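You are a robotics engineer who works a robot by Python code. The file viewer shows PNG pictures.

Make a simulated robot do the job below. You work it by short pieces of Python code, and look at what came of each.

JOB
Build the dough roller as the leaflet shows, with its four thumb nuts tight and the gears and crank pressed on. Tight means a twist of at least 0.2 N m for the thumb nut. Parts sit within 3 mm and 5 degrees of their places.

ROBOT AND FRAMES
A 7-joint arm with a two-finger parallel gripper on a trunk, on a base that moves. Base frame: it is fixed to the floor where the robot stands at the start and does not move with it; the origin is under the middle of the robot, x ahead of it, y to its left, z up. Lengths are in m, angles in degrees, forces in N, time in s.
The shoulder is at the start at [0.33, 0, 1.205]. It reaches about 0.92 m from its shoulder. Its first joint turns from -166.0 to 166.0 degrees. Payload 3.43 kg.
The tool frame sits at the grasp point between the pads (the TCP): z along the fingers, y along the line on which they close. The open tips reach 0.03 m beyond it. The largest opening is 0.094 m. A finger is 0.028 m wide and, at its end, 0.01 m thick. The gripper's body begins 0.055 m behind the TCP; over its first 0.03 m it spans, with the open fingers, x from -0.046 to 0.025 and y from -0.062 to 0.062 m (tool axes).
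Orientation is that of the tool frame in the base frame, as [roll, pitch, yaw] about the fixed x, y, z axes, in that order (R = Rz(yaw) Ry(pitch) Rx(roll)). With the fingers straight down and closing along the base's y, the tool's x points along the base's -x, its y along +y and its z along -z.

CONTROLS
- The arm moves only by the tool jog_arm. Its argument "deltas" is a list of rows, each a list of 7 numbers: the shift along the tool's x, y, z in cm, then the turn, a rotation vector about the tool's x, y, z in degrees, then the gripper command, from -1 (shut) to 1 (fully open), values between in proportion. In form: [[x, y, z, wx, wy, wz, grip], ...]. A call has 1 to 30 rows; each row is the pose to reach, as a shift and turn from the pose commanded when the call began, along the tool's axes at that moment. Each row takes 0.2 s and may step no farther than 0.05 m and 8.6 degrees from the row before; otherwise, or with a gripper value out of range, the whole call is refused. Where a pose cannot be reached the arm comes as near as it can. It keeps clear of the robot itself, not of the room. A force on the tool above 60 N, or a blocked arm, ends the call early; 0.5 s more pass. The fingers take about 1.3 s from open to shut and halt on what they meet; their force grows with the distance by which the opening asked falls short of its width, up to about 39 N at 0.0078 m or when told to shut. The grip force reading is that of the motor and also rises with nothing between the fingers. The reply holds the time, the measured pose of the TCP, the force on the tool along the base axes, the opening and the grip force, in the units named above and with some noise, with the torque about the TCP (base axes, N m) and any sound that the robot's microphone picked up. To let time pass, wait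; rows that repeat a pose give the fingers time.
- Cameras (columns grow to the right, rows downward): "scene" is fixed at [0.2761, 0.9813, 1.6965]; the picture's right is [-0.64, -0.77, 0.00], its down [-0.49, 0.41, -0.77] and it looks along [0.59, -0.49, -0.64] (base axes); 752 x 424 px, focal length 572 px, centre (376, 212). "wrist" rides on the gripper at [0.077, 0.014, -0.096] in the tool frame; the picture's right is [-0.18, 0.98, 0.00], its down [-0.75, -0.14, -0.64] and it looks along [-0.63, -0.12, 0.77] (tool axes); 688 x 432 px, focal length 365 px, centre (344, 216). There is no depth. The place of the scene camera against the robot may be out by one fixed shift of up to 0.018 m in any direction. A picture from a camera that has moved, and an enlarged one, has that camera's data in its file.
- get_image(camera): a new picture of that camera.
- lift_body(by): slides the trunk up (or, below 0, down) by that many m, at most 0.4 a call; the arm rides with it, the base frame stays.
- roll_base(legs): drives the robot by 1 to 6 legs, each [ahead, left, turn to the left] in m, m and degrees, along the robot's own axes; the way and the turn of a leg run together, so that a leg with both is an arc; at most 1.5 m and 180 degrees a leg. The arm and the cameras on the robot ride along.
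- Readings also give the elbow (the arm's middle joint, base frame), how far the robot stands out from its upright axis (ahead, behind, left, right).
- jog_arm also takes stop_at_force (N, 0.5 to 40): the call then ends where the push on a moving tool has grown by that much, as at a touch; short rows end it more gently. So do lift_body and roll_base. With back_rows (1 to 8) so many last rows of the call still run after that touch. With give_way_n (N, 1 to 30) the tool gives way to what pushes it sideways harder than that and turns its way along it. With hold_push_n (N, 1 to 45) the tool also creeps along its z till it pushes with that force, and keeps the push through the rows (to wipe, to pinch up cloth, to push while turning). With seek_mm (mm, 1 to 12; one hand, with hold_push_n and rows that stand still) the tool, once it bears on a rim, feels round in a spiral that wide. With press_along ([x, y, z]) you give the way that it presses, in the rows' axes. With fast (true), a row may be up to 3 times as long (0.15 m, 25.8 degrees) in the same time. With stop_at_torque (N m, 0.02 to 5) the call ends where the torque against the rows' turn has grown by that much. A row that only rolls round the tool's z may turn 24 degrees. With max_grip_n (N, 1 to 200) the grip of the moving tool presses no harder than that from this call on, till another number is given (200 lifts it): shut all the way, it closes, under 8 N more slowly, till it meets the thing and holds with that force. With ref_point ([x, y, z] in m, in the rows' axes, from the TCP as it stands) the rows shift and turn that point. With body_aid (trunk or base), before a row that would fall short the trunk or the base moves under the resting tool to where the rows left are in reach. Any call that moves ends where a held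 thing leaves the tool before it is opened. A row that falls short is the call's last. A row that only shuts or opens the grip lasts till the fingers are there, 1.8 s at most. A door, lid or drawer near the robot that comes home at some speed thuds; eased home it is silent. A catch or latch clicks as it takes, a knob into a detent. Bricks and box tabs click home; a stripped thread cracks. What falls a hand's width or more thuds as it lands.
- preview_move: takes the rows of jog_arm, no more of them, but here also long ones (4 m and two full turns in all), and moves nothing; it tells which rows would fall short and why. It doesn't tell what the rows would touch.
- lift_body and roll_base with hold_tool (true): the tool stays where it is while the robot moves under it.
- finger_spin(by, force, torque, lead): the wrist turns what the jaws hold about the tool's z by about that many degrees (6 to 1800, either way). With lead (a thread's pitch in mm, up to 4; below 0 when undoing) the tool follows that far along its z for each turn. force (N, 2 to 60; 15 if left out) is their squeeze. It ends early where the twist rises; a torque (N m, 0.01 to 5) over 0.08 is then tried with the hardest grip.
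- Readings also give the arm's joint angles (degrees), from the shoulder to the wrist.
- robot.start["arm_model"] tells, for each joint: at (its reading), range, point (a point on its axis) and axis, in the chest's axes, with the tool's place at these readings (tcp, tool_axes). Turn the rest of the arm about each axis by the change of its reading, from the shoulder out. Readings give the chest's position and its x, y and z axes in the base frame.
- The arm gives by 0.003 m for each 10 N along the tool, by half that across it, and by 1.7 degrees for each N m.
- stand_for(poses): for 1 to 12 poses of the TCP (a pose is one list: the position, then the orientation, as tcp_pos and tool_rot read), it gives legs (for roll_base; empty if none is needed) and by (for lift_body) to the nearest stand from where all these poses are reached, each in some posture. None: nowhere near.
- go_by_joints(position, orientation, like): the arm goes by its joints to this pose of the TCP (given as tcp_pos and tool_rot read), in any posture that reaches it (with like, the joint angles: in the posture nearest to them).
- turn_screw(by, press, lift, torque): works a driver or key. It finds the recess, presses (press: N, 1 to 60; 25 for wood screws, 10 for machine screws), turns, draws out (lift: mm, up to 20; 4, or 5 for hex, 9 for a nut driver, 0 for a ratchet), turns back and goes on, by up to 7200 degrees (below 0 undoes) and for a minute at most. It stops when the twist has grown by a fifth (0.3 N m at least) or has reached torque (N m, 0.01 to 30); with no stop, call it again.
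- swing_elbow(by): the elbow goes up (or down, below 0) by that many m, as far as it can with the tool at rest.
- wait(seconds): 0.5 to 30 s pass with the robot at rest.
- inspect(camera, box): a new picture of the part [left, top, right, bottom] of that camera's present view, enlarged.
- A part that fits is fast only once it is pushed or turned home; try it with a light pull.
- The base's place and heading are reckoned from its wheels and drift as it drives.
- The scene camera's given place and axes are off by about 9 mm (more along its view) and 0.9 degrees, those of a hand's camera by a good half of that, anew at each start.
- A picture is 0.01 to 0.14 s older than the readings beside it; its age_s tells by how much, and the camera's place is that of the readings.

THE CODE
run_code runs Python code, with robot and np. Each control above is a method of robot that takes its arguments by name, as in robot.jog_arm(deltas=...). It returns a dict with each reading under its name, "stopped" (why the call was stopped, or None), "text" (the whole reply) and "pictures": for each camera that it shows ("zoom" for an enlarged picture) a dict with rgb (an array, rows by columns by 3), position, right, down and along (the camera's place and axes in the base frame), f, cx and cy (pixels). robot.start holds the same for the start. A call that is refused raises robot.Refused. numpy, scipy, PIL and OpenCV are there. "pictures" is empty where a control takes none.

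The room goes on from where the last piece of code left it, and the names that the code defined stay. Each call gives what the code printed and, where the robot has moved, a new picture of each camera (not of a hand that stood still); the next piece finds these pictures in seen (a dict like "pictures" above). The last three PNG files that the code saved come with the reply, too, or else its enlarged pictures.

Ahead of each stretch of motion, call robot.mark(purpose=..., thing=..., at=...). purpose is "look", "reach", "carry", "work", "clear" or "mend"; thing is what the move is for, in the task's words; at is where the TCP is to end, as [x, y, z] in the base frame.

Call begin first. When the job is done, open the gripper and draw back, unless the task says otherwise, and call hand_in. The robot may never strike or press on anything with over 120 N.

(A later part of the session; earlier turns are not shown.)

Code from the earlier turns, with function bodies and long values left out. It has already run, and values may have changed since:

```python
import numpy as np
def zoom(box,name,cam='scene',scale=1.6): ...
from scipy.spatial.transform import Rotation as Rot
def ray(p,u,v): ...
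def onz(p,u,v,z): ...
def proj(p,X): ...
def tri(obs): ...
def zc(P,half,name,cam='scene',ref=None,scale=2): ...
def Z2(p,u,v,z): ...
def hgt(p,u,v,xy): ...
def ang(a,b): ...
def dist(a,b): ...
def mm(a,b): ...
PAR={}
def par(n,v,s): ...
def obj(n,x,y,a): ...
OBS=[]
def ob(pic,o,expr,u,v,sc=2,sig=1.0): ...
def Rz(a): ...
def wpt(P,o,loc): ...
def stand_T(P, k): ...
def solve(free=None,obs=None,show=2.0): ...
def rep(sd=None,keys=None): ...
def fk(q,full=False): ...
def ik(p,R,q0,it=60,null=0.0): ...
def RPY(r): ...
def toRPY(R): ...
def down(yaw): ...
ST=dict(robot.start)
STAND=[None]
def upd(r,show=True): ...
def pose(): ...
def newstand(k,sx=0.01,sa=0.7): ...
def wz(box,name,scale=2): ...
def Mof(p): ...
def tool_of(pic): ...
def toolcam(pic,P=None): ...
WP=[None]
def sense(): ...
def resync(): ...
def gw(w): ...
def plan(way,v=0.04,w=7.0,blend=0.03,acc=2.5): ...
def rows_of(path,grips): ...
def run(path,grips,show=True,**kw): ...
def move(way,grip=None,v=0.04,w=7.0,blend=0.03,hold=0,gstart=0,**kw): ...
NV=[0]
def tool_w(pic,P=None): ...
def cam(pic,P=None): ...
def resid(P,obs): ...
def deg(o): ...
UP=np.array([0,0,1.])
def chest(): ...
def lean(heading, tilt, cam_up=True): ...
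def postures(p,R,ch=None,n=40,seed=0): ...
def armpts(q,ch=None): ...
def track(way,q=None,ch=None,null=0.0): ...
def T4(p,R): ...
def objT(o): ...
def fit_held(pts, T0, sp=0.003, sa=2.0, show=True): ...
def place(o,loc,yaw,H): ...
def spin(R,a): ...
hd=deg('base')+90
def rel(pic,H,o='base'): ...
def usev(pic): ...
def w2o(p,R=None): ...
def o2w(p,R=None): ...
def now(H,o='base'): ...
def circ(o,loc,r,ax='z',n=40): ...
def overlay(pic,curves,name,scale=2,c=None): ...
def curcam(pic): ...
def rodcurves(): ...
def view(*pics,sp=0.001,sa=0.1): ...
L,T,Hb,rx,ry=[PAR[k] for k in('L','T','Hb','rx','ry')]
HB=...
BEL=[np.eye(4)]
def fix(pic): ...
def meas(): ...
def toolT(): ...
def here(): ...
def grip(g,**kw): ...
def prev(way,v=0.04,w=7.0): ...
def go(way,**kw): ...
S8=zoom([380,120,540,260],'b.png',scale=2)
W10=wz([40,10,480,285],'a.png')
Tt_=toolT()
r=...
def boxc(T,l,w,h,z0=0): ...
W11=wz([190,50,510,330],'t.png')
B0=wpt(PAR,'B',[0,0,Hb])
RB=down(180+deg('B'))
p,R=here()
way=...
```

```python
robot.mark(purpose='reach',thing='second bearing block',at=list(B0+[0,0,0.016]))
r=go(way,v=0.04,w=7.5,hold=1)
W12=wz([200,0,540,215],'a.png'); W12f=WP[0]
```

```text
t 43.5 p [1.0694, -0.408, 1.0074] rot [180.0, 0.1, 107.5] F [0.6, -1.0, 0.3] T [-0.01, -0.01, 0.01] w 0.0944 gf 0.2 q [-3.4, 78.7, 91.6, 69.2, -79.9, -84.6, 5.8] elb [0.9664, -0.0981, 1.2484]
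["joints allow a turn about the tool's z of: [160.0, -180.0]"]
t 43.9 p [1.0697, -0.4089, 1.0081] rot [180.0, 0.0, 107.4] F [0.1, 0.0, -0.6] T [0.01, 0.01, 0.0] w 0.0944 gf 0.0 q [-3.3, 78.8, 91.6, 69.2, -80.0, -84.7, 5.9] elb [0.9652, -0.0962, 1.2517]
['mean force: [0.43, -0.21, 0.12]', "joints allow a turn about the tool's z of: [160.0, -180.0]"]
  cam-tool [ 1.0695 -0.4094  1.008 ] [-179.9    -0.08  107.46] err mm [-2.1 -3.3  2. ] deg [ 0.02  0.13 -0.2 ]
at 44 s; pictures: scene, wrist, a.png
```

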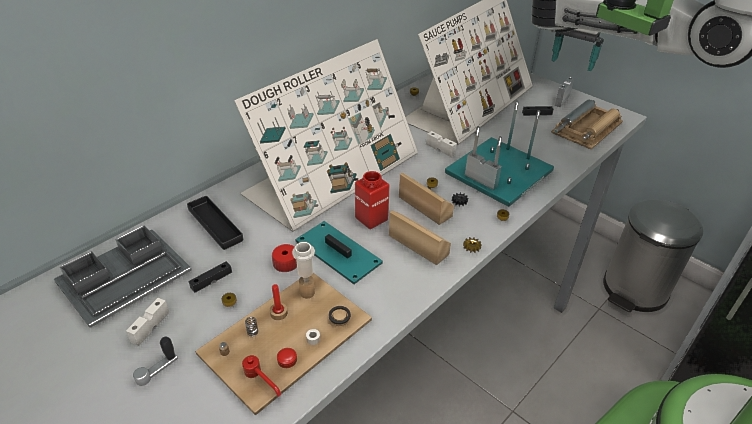

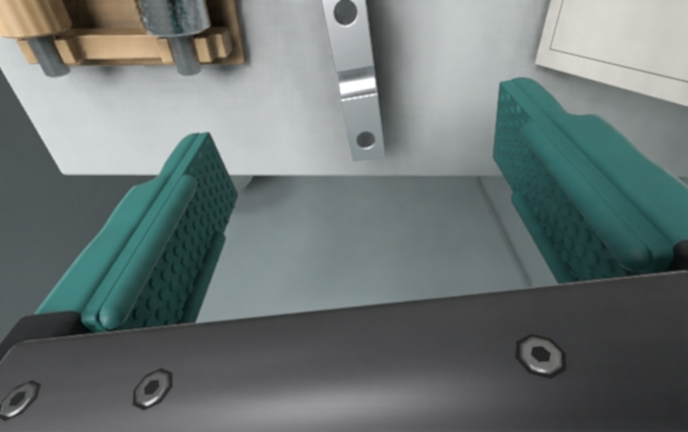

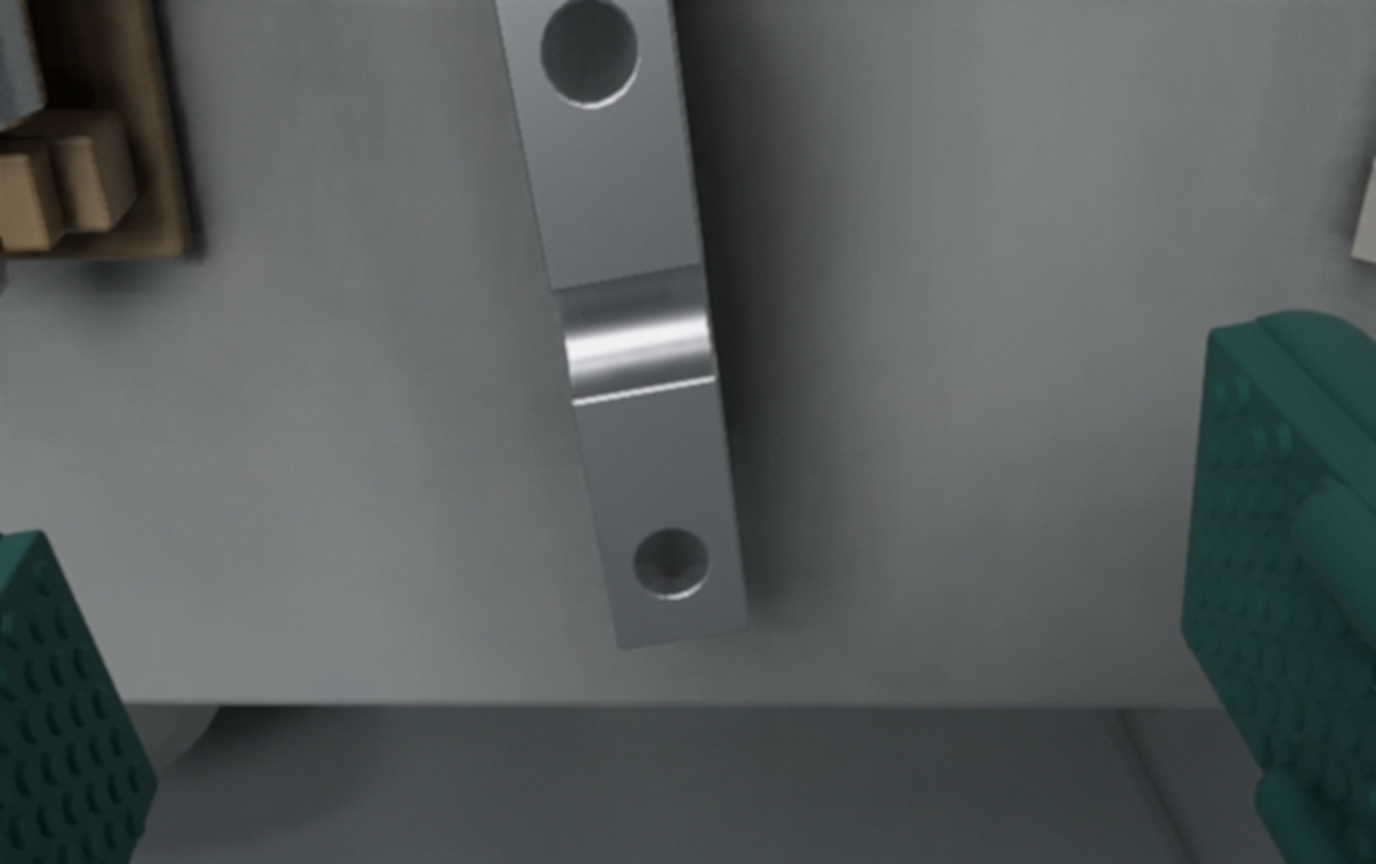

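```python
W12b=wz([0,0,260,160],'b.png'); view(W12,W12b)
for e,q in [('-rx,0,Hb',(589,52)),('rx,0,Hb',(671,564)),('L/2,-T/2,Hb',(619,650)),('L/2,T/2,Hb',(747,629))]: ob(W12,'B',e,*q)
def local(pic,extra=[]):
    k=pic['view']; return solve(free=['v%d_%s%s'%(k,a,n) for a in 'tr' for n in 'xyz']+extra,obs=[b for b in OBS if b['pic'].get('view')==k])
print(resid(PAR,OBS[-4:]).round(1))
sd=solve(); rep(keys=['ZT','B_','v%d'%NV[0]])
L,T,Hb,rx,ry=[PAR[k] for k in('L','T','Hb','rx','ry')]; ZTOP=PAR['zb']+PAR['hr']
fix(W12)
gB=wpt(PAR,'B',[0,0,Hb-0.015+0.03]); RB=down(180+deg('B'))
r=go([(gB,RB)],v=0.01,grip=gw(0.06),hold=1)
W13=wz([180,0,520,300],'a.png')
```

```text
[[ 1.8 -9.9]
 [ 2.3 -6.9]
 [ 2.1 -6.3]
 [ 3.1 -6. ]]
rms 0.51 [('A2', '-L/2,-Hb/2,T', array([-3. , -0.6]))]
{'ZT': 861.4, 'B_x': 1071.5, 'B_y': -407.9, 'B_a': np.float64(-72.5), 'v9_tx': 0.3, 'v9_rx': 0.1, 'v9_ty': 0.5, 'v9_ry': -0.1, 'v9_tz': -0.1, 'v9_rz': 0.1}
t 47.0 p [1.0702, -0.4071, 0.9345] rot [180.0, 0.0, 107.4] F [-0.6, 0.2, -0.5] T [-0.01, -0.01, 0.01] w 0.0601 gf 0.1 q [-1.8, 73.1, 94.4, 63.6, -76.6, -78.9, 8.6] elb [0.9537, -0.1096, 1.2112]
["joints allow a turn about the tool's z of: [160.0, -180.0]"]
  cam-tool [ 1.0721 -0.4083  0.9345] [-179.98    0.1   107.38] err mm [ 0.9  0.1 -1.3] deg [-0.1  -0.01 -0.11]
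at 47 s; pictures: scene, wrist, b.png, a.png
```

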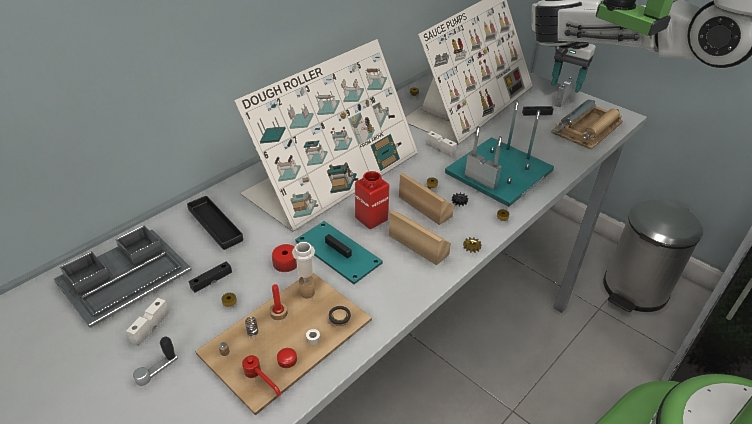

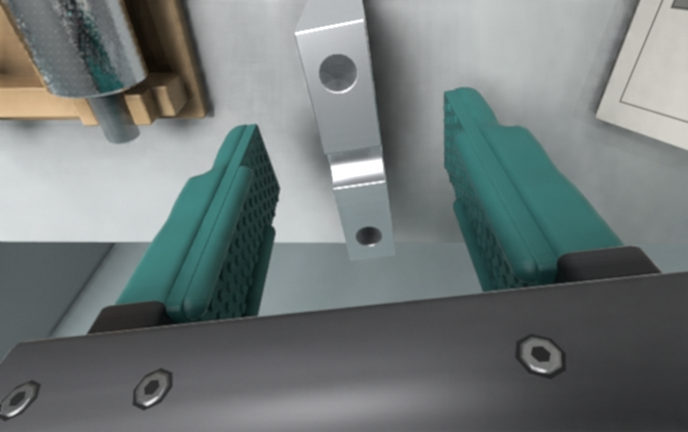

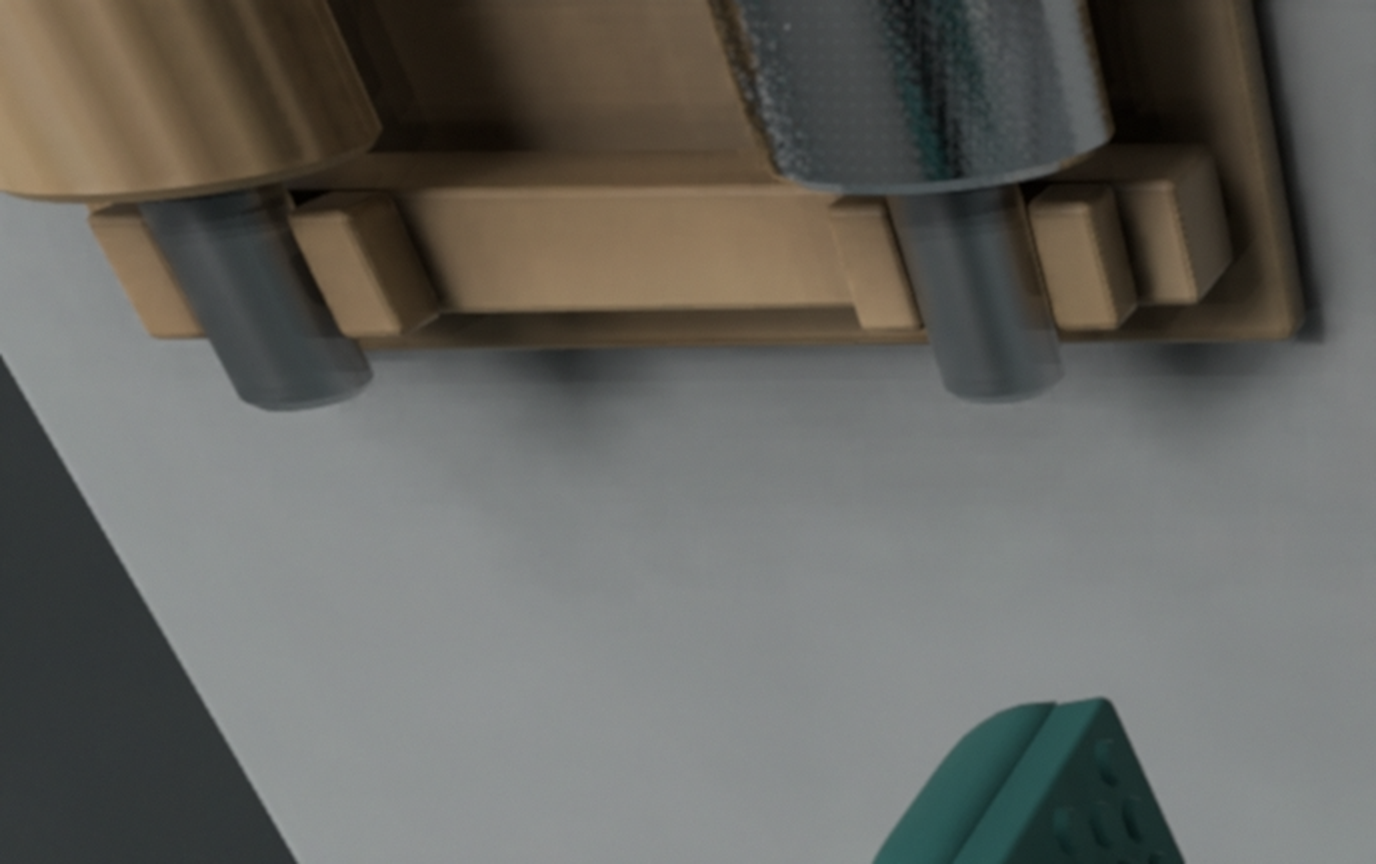

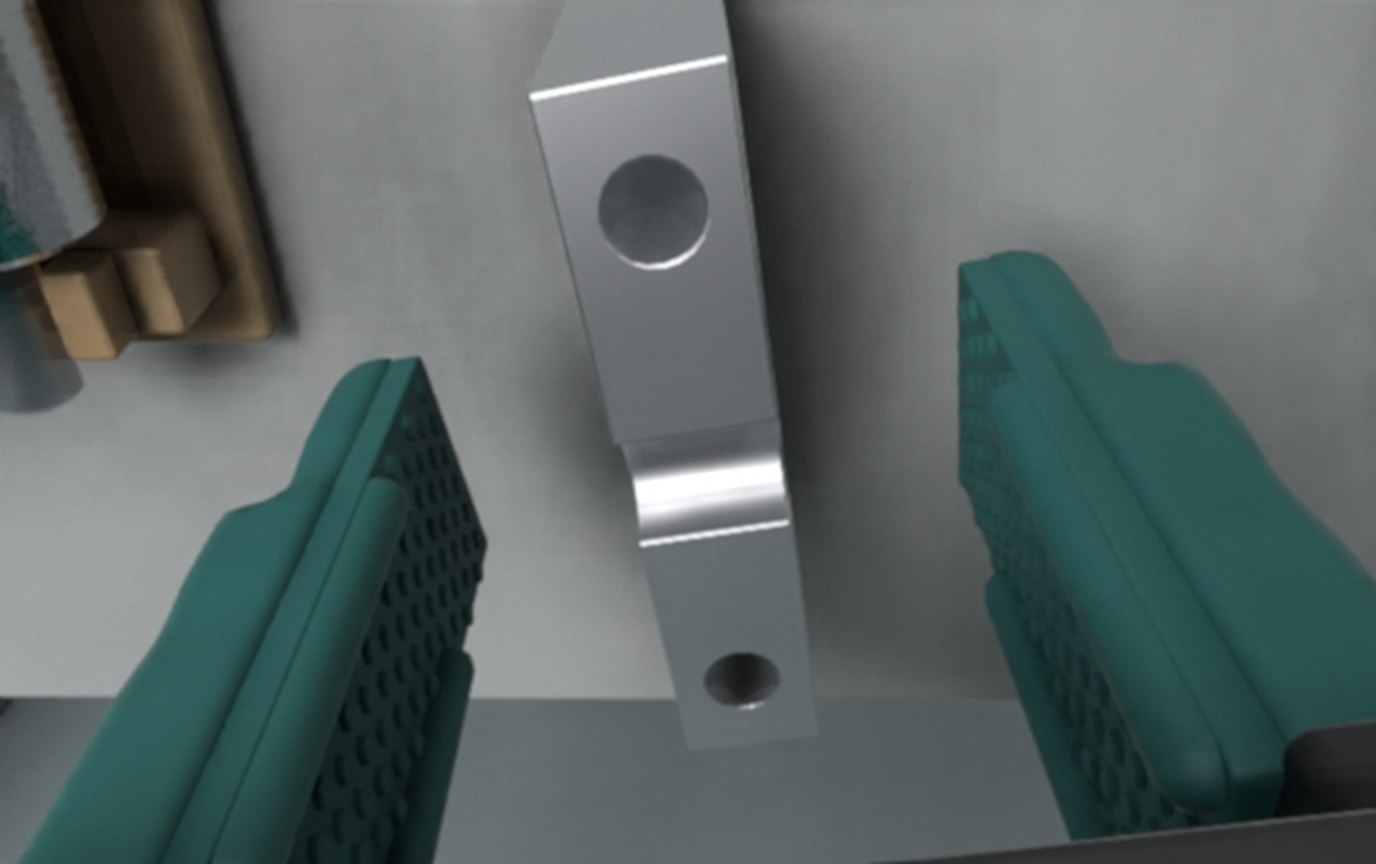

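```python
view(W13)
for e,q in [('-rx,0,Hb',(654,212)),('rx,0,Hb',(742,680)),('L/2,-T/2,Hb',(690,751)),('L/2,T/2,Hb',(818,735)),('-L/2,-T/2,Hb',(530,97)),('-L/2,T/2,Hb',(727,58))]: ob(W13,'B',e,*q)
sd=solve(); rep(keys=['ZT','B_','v%d'%NV[0]])
HBb=np.linalg.inv(T4(*tool_w(W13)))@objT('B'); print(HBb[:3,3],toRPY(HBb[:3,:3]))
fix(W13)
r=grip(-1,max_grip_n=7)
W14=wz([180,0,520,300],'a.png')
```

```text
rms 0.5 [('A2', '-L/2,-Hb/2,T', array([-3. , -0.6]))]
{'ZT': 861.4, 'B_x': 1071.7, 'B_y': -408.0, 'B_a': np.float64(-72.56), 'v10_tx': -0.5, 'v10_rx': 0.3, 'v10_ty': 0.1, 'v10_ry': 0.1, 'v10_tz': 0.5, 'v10_rz': 0.3}
[0.0002 0.0002 0.0737] [-179.9735   -0.0849  179.9558]
t 51.4 p [1.0701, -0.4067, 0.935] rot [-179.8, 0.3, 107.3] F [-1.0, 0.1, 1.9] T [0.01, 0.03, -0.02] w 0.018 gf 8.0 q [-2.1, 73.0, 94.2, 64.0, -76.4, -78.8, 8.6] elb [0.9552, -0.1055, 1.2104]
['mean force: [-0.14, 0.14, 0.13]', "joints allow a turn about the tool's z of: [160.0, -180.0]"]
  cam-tool [ 1.0707 -0.4076  0.9358] [-179.94    0.34  107.44] err mm [-1.5  0.7  1.2] deg [-0.24 -0.04  0.06]
at 51 s; pictures: scene, wrist, a.png
```

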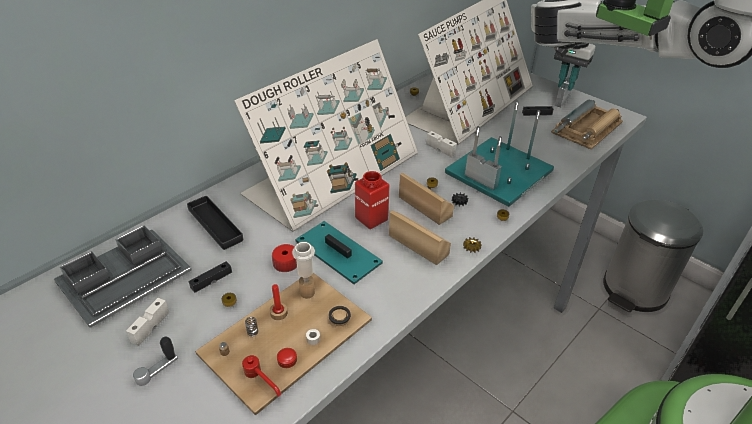

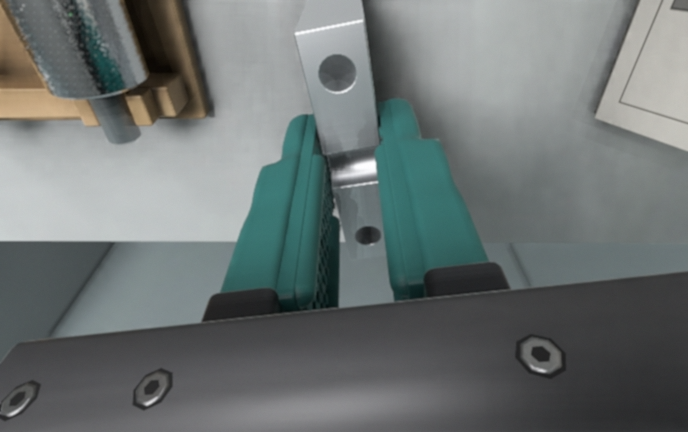

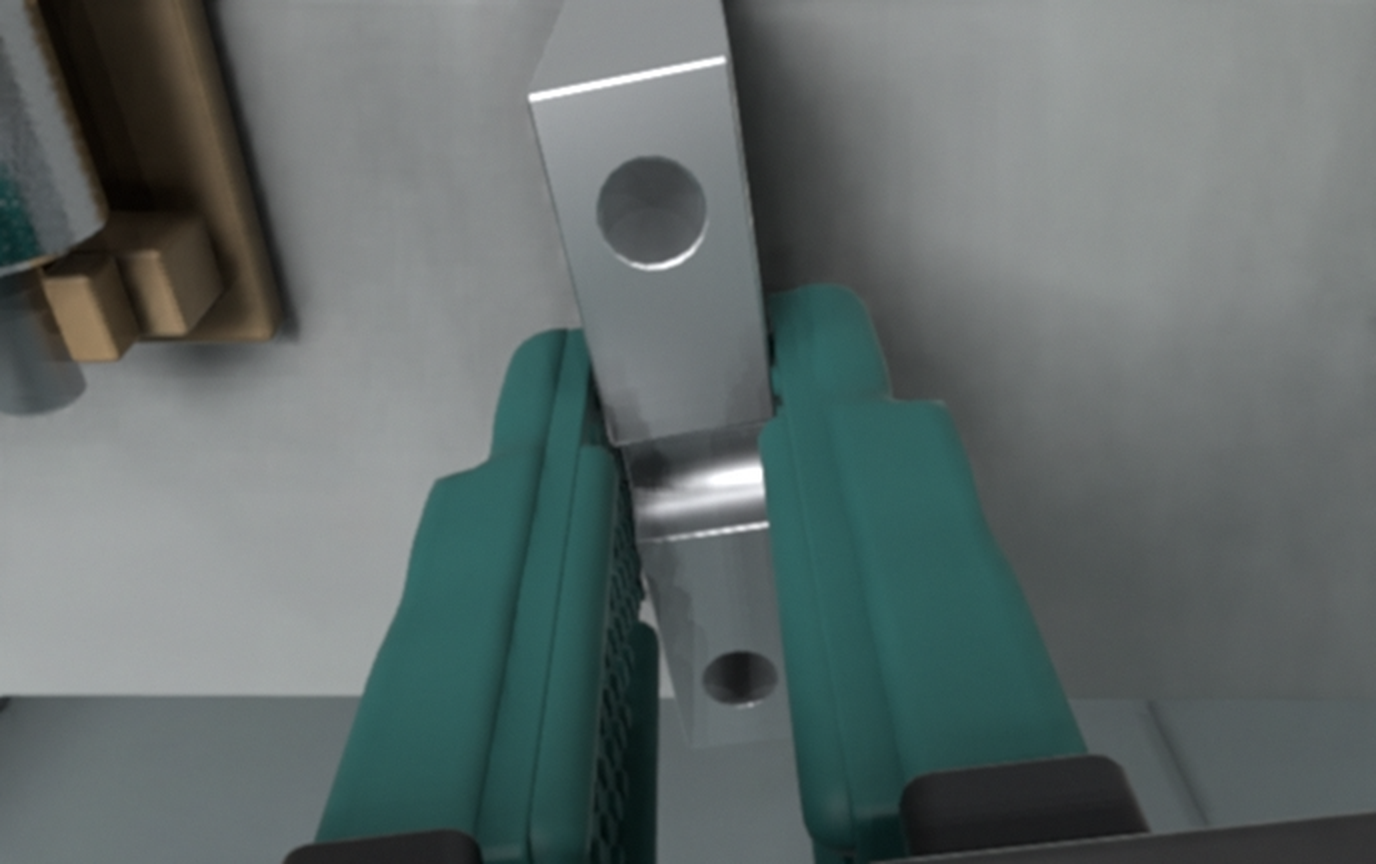

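```python
r=grip(-1,max_grip_n=25)
p,R=here()
ph,Rh_=place('base',[0,-ry-0.05,ZTOP+0.02],0,HBb); print(ph,toRPY(Rh_),Rh_[:,0])
way=[(p+[0,0,0.10],R),(np.array([1.02,-0.27,1.10]),down(150)),(ph,Rh_)]
robot.mark(purpose='carry',thing='second bearing block',at=list(place('base',[0,-ry,0.03],0,HBb)[0]))
r=go(way,v=0.035,w=7.5,hold=1)
```

```text
t 52.1 p [1.0701, -0.4066, 0.935] rot [-179.8, 0.3, 107.3] F [-0.8, 0.5, 1.1] T [0.0, -0.01, -0.04] w 0.018 gf 23.5 q [-2.1, 73.0, 94.1, 63.9, -76.4, -78.8, 8.6] elb [0.9552, -0.1055, 1.2104]
['mean force: [-0.75, 0.47, 1.3]', "joints allow a turn about the tool's z of: [160.0, -180.0]"]
  cam-tool [ 1.0708 -0.4076  0.9358] [-179.9     0.34  107.43] err mm [-1.3  0.7  1.2] deg [-0.25  0.    0.05]
[ 0.9633 -0.1111  1.1101] [-179.9736    0.0849 -173.0114] [-0.9926 -0.1217 -0.0015]
t 55.8 p [0.9614, -0.1096, 1.1105] rot [179.9, 0.0, -172.9] F [-1.3, 0.2, -2.8] T [-0.01, 0.01, -0.03] w 0.018 gf 22.8 q [-54.4, 83.5, 86.8, 119.4, -85.7, -96.1, -71.8] elb [0.844, 0.1957, 1.282]
["joints allow a turn about the tool's z of: [10.0, -100.0]"]
  cam-tool [ 0.9628 -0.1099  1.111 ] [ 179.88    0.31 -172.95] err mm [-1.1  1.2  1.5] deg [ 0.19 -0.2   0.07]
at 56 s; pictures: scene, wrist
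```

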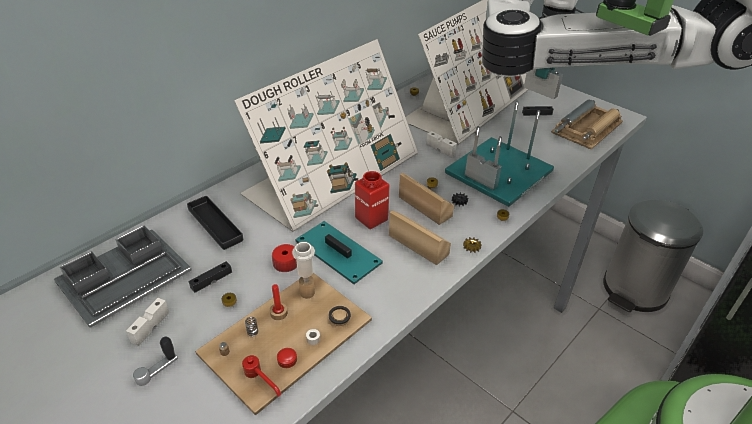

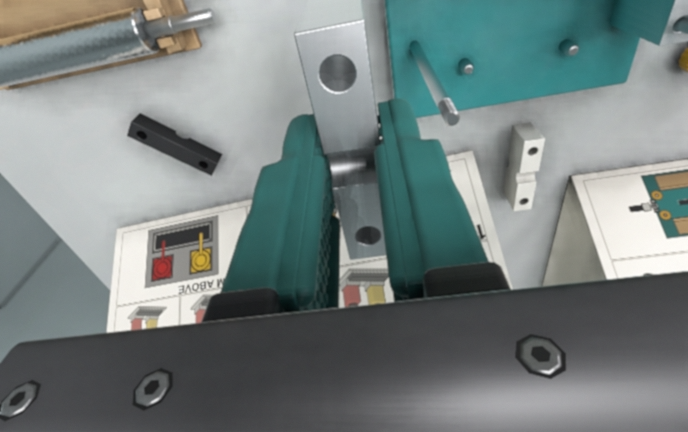

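```python
W15=wz([385,10,605,148],'a.png'); W15b=wz([180,0,520,300],'b.png'); S15=zoom([485,62,605,130],'c.png',scale=2)
```

```text
at 56 s; pictures: a.png, b.png, c.png
```

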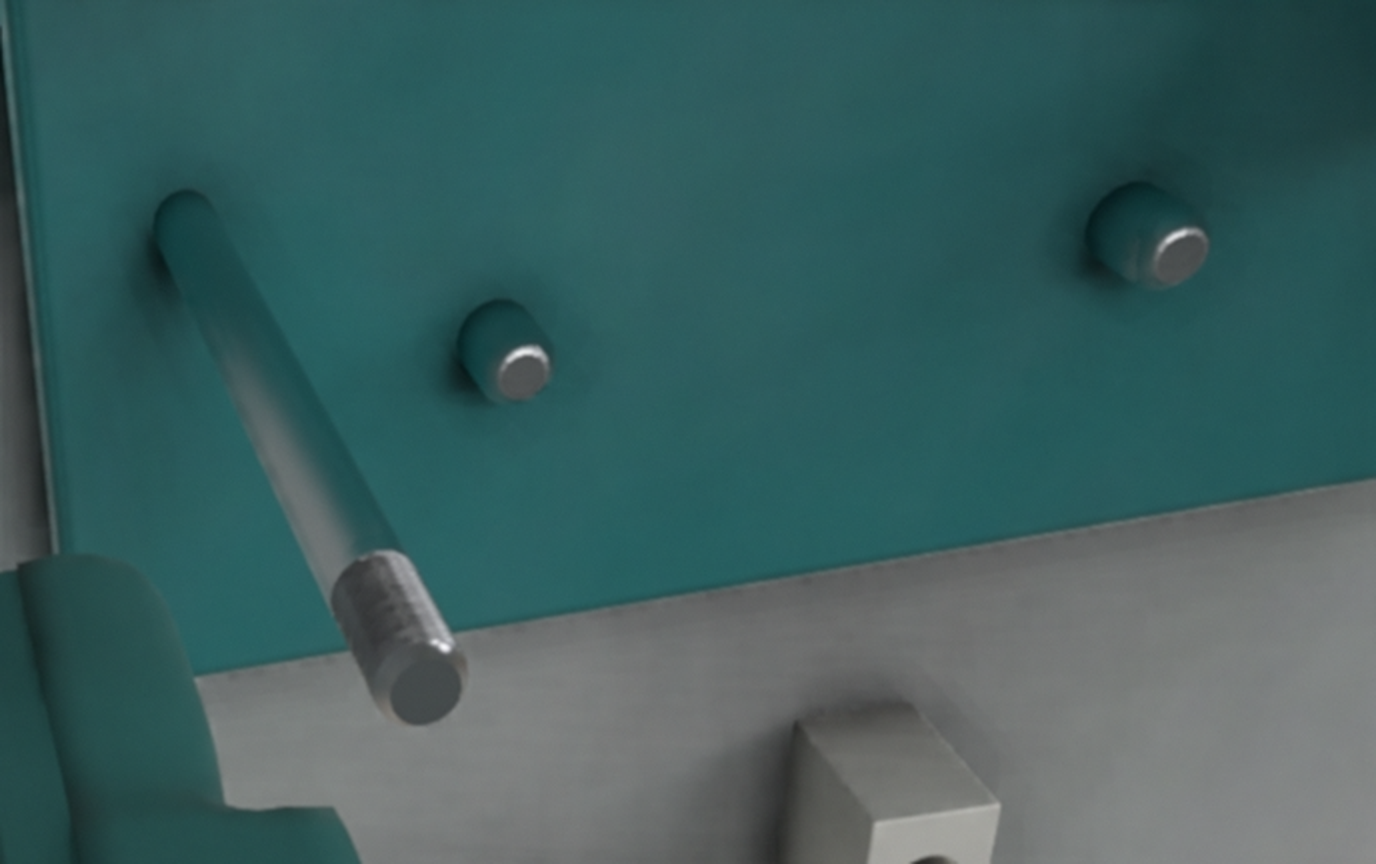

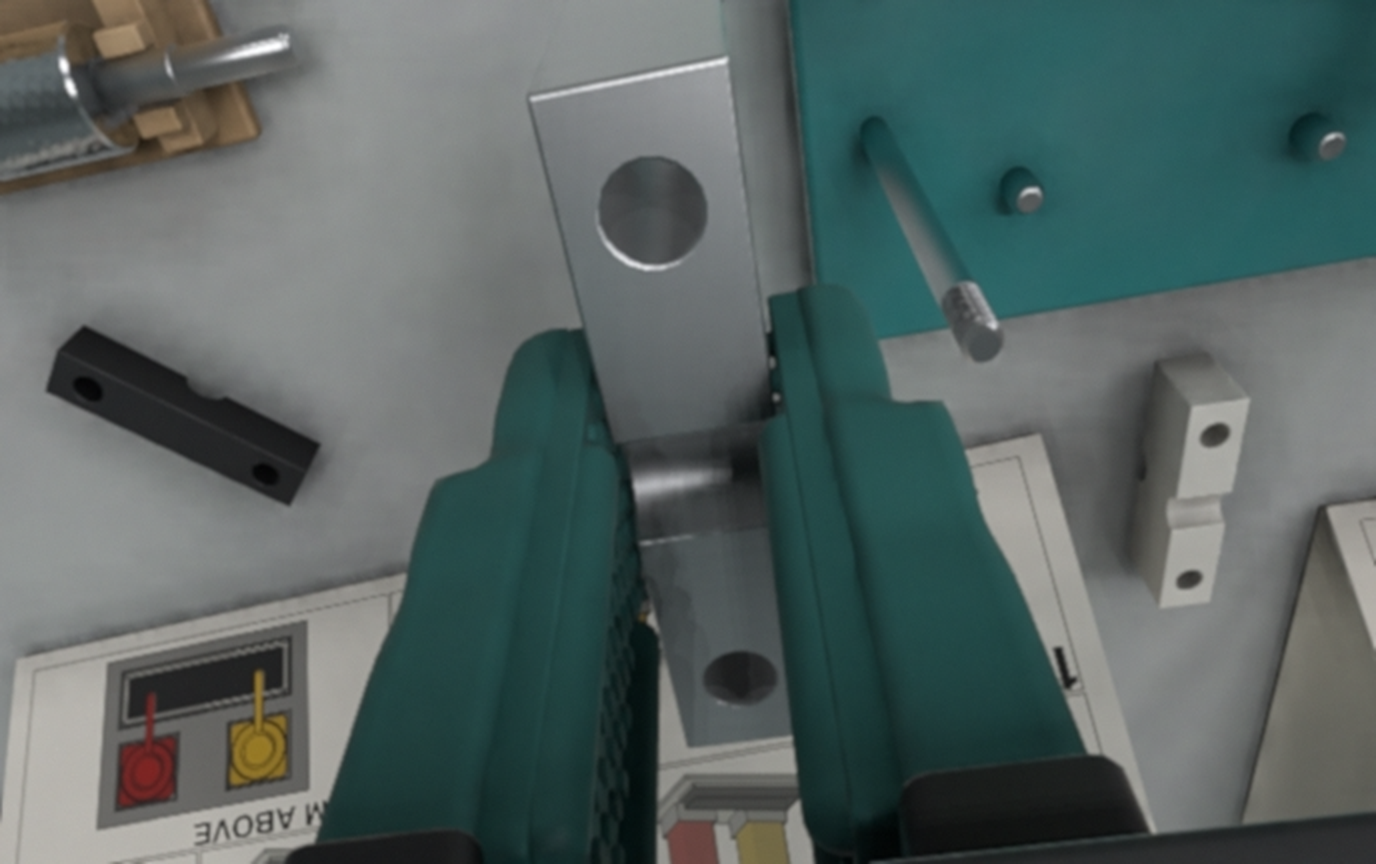

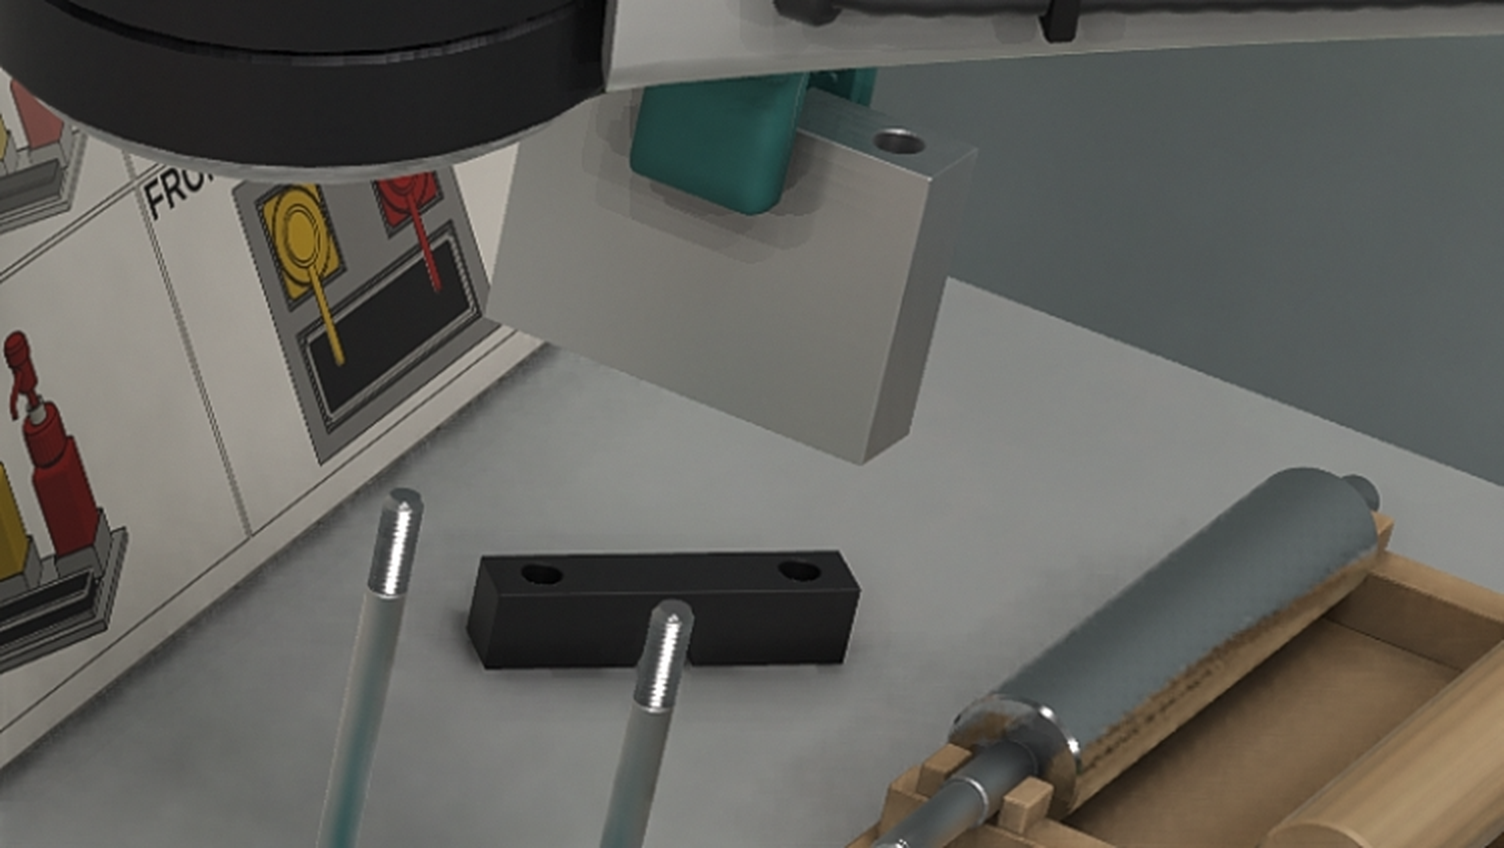

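```python
HELD={}
def held(n,H,sp=0.002,sa=1.0):
    HELD[n]=H.copy()
    for a in 'xyz': par(n+'_t'+a,0,sp); par(n+'_r'+a,0,np.radians(sa))
def Hof(n,P=None):
    P=P or PAR; H=HELD[n]
    return T4(H[:3,3]+[P[n+'_t'+a] for a in 'xyz'],Rot.from_rotvec([P[n+'_r'+a] for a in 'xyz']).as_matrix()@H[:3,:3])
def resid(P,obs):
    cs={};ts={};hs={};out=[]
    for b in obs:
        pic=b['pic'];k=id(pic);o=b['o']
        if k not in cs: cs[k]=cam(pic,P)
        X=np.array(eval(b['e'],{'np':np},P),float)
        if o in HELD:
            if o not in hs: hs[o]=Hof(o,P)
            X=hs[o][:3,:3]@X+hs[o][:3,3]
        if o=='tool' or o in HELD:
            if k not in ts: ts[k]=tool_w(pic,P)
            X=ts[k][0]+ts[k][1]@X
        else: X=wpt(P,o,X)
        c=cs[k];d=X-c['position'];w=d@c['along']
        out.append(((c['cx']+c['f']*(d@c['right'])/w-b['uv'][0])/b['sig'],(c['cy']+c['f']*(d@c['down'])/w-b['uv'][1])/b['sig']))
    return np.array(out)
held('hB',HBb,0.001,0.5); view(W15,W15b,S15); n0=len(OBS)
for e,q in [('rx,-ry,zb+hr',(425,690)),('rx,-ry,zb',(184,224)),('px,-py,zb+hp',(523,376)),('px,py,zb+hp',(1181,259))]: ob(W15,'base',e,*q)
for e,q in [('rx,-ry,zb+hr',(405,495)),('-rx,-ry,zb+hr',(673,607))]: ob(S15,'base',e,*q)
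for e,q in [('-rx,0,Hb',(652,212)),('rx,0,Hb',(741,678)),('L/2,-T/2,Hb',(689,748)),('-L/2,-T/2,Hb',(529,98)),('-L/2,T/2,Hb',(727,58))]: ob(W15b,'hB',e,*q)
for e,q in [('-rx,0,Hb',(899,141)),('-L/2,T/2,0',(863,465)),('-L/2,-T/2,0',(910,433)),('L/2,T/2,0',(484,317)),('-L/2,T/2,Hb',(931,180))]: ob(S15,'hB',e,*q)
for e,q in [('-rx,0,Hc',(88,389)),('rx,0,Hc',(265,474))]: ob(W15b,'cap1',e,*q)
for e,q in [('-rx,0,Hs',(1215,434)),('rx,0,Hs',(1189,579))]: ob(W15b,'sp1',e,*q)
print(resid(PAR,OBS[n0:]).round(1).T)
sd=solve(); rep(keys=['ZT','w_','hB','base','rx','ry','v%d'%NV[0]])
L,T,Hb,rx,ry=[PAR[k] for k in('L','T','Hb','rx','ry')]; ZTOP=PAR['zb']+PAR['hr']
rel(W15,Hof('hB'))
```

```text
[[ 1.4  1.3  1.2  1.   0.2  1.1  0.6  0.5  0.5 -0.3  0.9  1.1 -0.7 -0.8  1.1  0.8 -0.4 -0.2 -0.6 -0.6]
 [-3.  -3.3 -3.  -3.1  0.8  0.8  0.5  1.4  1.1 -0.3 -0.4 -2.  -2.9 -2.8 -4.  -3.5 -1.1 -1.1 -0.4 -0.8]]
rms 0.5 [('A2', '-L/2,-Hb/2,T', array([-3. , -0.6]))]
{'w_rx': np.float64(-0.0), 'w_tx': -3.6, 'w_ry': np.float64(0.05), 'w_ty': 4.5, 'w_rz': np.float64(-0.42), 'w_tz': 18.6, 'ZT': 861.5, 'rx': 30.0, 'ry': 80.0, 'base_x': 947.4, 'base_y': 17.8, 'base_a': np.float64(7.04), 'hB_tx': 0.1, 'hB_rx': 1.7, 'hB_ty': -0.2, 'hB_ry': 3.2, 'hB_tz': 0.6, 'hB_rz': -0.6, 'v11_tx': -0.1, 'v11_rx': -0.0, 'v11_ty': 0.1, 'v11_ry': 0.9, 'v11_tz': -0.5, 'v11_rz': -0.4}
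part in base [  -0.5 -128.4  174.7] [0.05 0.01 0.06]
at 56 s; pictures: none, as the robot has not moved
```

```python
fix(W15); HBb=Hof('hB')
r=go([place('base',[0,-ry,ZTOP+0.012],0,HBb),place('base',[0,-ry,ZTOP+0.005],0,HBb)],v=0.012,blend=0.004,hold=1)
def belcam(pic):
    T=BEL[0]; c=toolcam(pic); R=T[:3,:3]
    return dict(position=T[:3,3]+R@c['position'],right=R@c['right'],down=R@c['down'],along=R@c['along'],f=pic['f'],cx=pic['cx'],cy=pic['cy'])
def zq(box,cam_='wrist'):
    z=robot.inspect(camera=cam_,box=[int(x) for x in box])['pictures']['zoom']
    if cam_=='wrist': z['cam']='wrist'; z['stand']=STAND[0]
    return z
W16=zq([360,20,620,180]); overlay(W16,rodcurves(),'a.png',c=belcam(W16))
S16=zq([470,65,590,133],'scene'); overlay(S16,boxc(BEL[0]@HBb,L,T,Hb)[:1]+rodcurves(),'b.png')
```

```text
t 57.5 p [0.9562, -0.0626, 1.0927] rot [179.9, 0.1, -172.9] F [-0.9, 0.2, -2.6] T [-0.03, 0.03, -0.01] w 0.018 gf 23.2 q [-62.8, 81.8, 88.4, 120.6, -83.5, -95.5, -64.6] elb [0.8008, 0.2271, 1.2701]
["joints allow a turn about the tool's z of: [20.0, -110.0]"]
  cam-tool [ 0.9567 -0.0619  1.0941] [ 179.9     0.28 -172.91] err mm [-0.6 -0.1 -2.3] deg [0.03 0.04 0.1 ]
at 58 s; pictures: scene, wrist, a.png, b.png
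```

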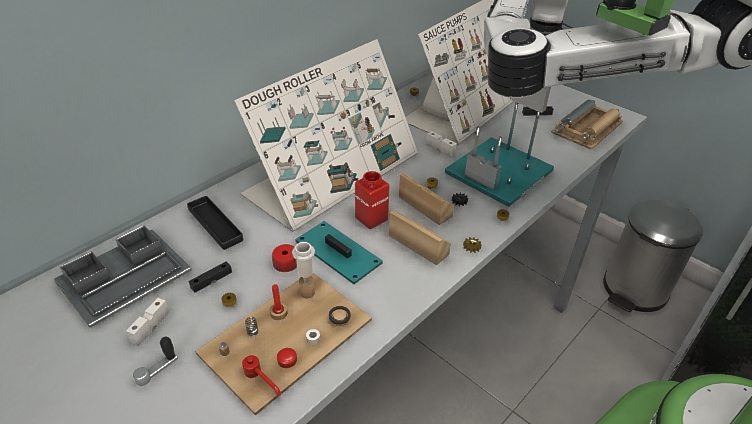

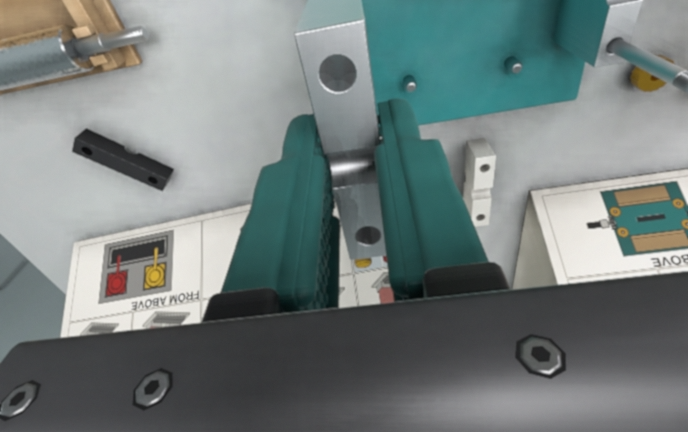

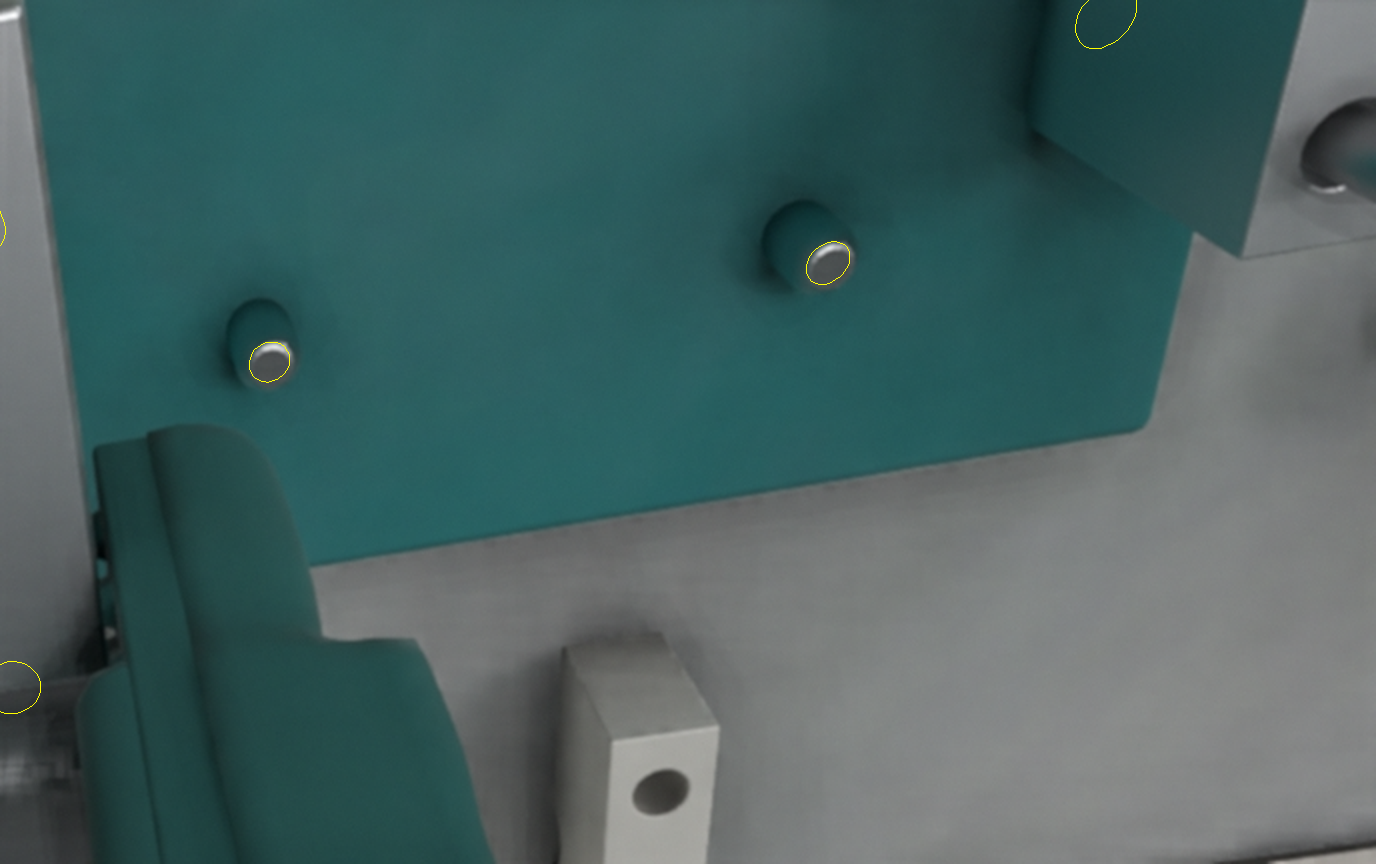

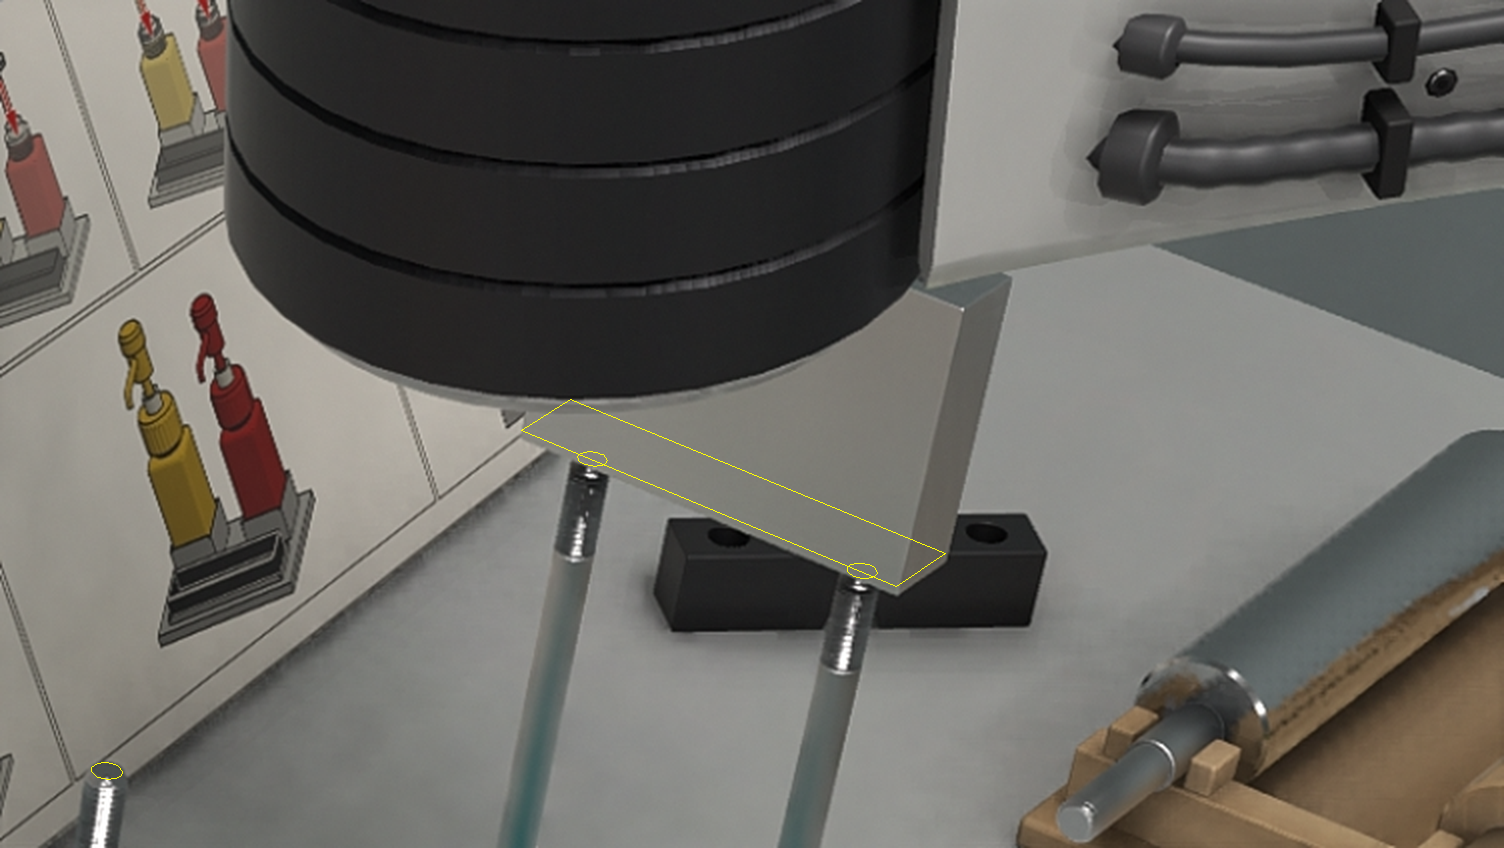

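```python
W16r=wz([0,0,200,126],'c.png'); view(W16r,W16)
for e,q in [('px,-py,zb+hp',(270,365)),('px,py,zb+hp',(829,265))]: ob(W16,'base',e,*q)
r=go([place('base',[0,-ry,PAR['zb']+0.0135],0,HBb)],v=0.005,stop_at_force=14); now(HBb)
if not r['stopped']:
    robot.mark(purpose='clear',thing='second bearing block',at=list(here()[0]+0.1*UP))
    r=grip(gw(0.05))
W17=wz([180,0,520,300],'a.png')
```

```text
t 63.6 p [0.9571, -0.0633, 0.9671] rot [179.9, 0.1, -172.8] F [0.3, 0.8, -1.2] T [0.04, -0.02, 0.03] w 0.018 gf 22.7 q [-64.2, 72.0, 102.7, 115.3, -68.0, -86.7, -61.1] elb [0.788, 0.2185, 1.2035]
["joints allow a turn about the tool's z of: [100.0, -130.0]"]
  cam-tool [ 0.9568 -0.0636  0.9674] [ 179.86    0.36 -172.89] err mm [-0.7 -1.8 -0.6] deg [ 0.07 -0.03  0.13]
part in base [  0.  -80.   31.7] [-0.  0.  0.]
t 64.6 p [0.9573, -0.0629, 0.9677] rot [179.9, 0.1, -172.9] F [-0.5, 0.3, -0.1] T [-0.02, 0.01, -0.05] w 0.0499 gf 0.1 q [-64.2, 72.1, 102.7, 115.3, -68.1, -86.7, -61.0] elb [0.7874, 0.2192, 1.2039]
['mean force: [-0.16, 0.27, -0.91]', "joints allow a turn about the tool's z of: [100.0, -130.0]"]
  cam-tool [ 0.9579 -0.0639  0.9675] [ 179.92    0.34 -172.94] err mm [ 0.5 -2.1 -0.4] deg [ 0.01 -0.01  0.07]
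at 65 s; pictures: scene, wrist, c.png, a.png
```

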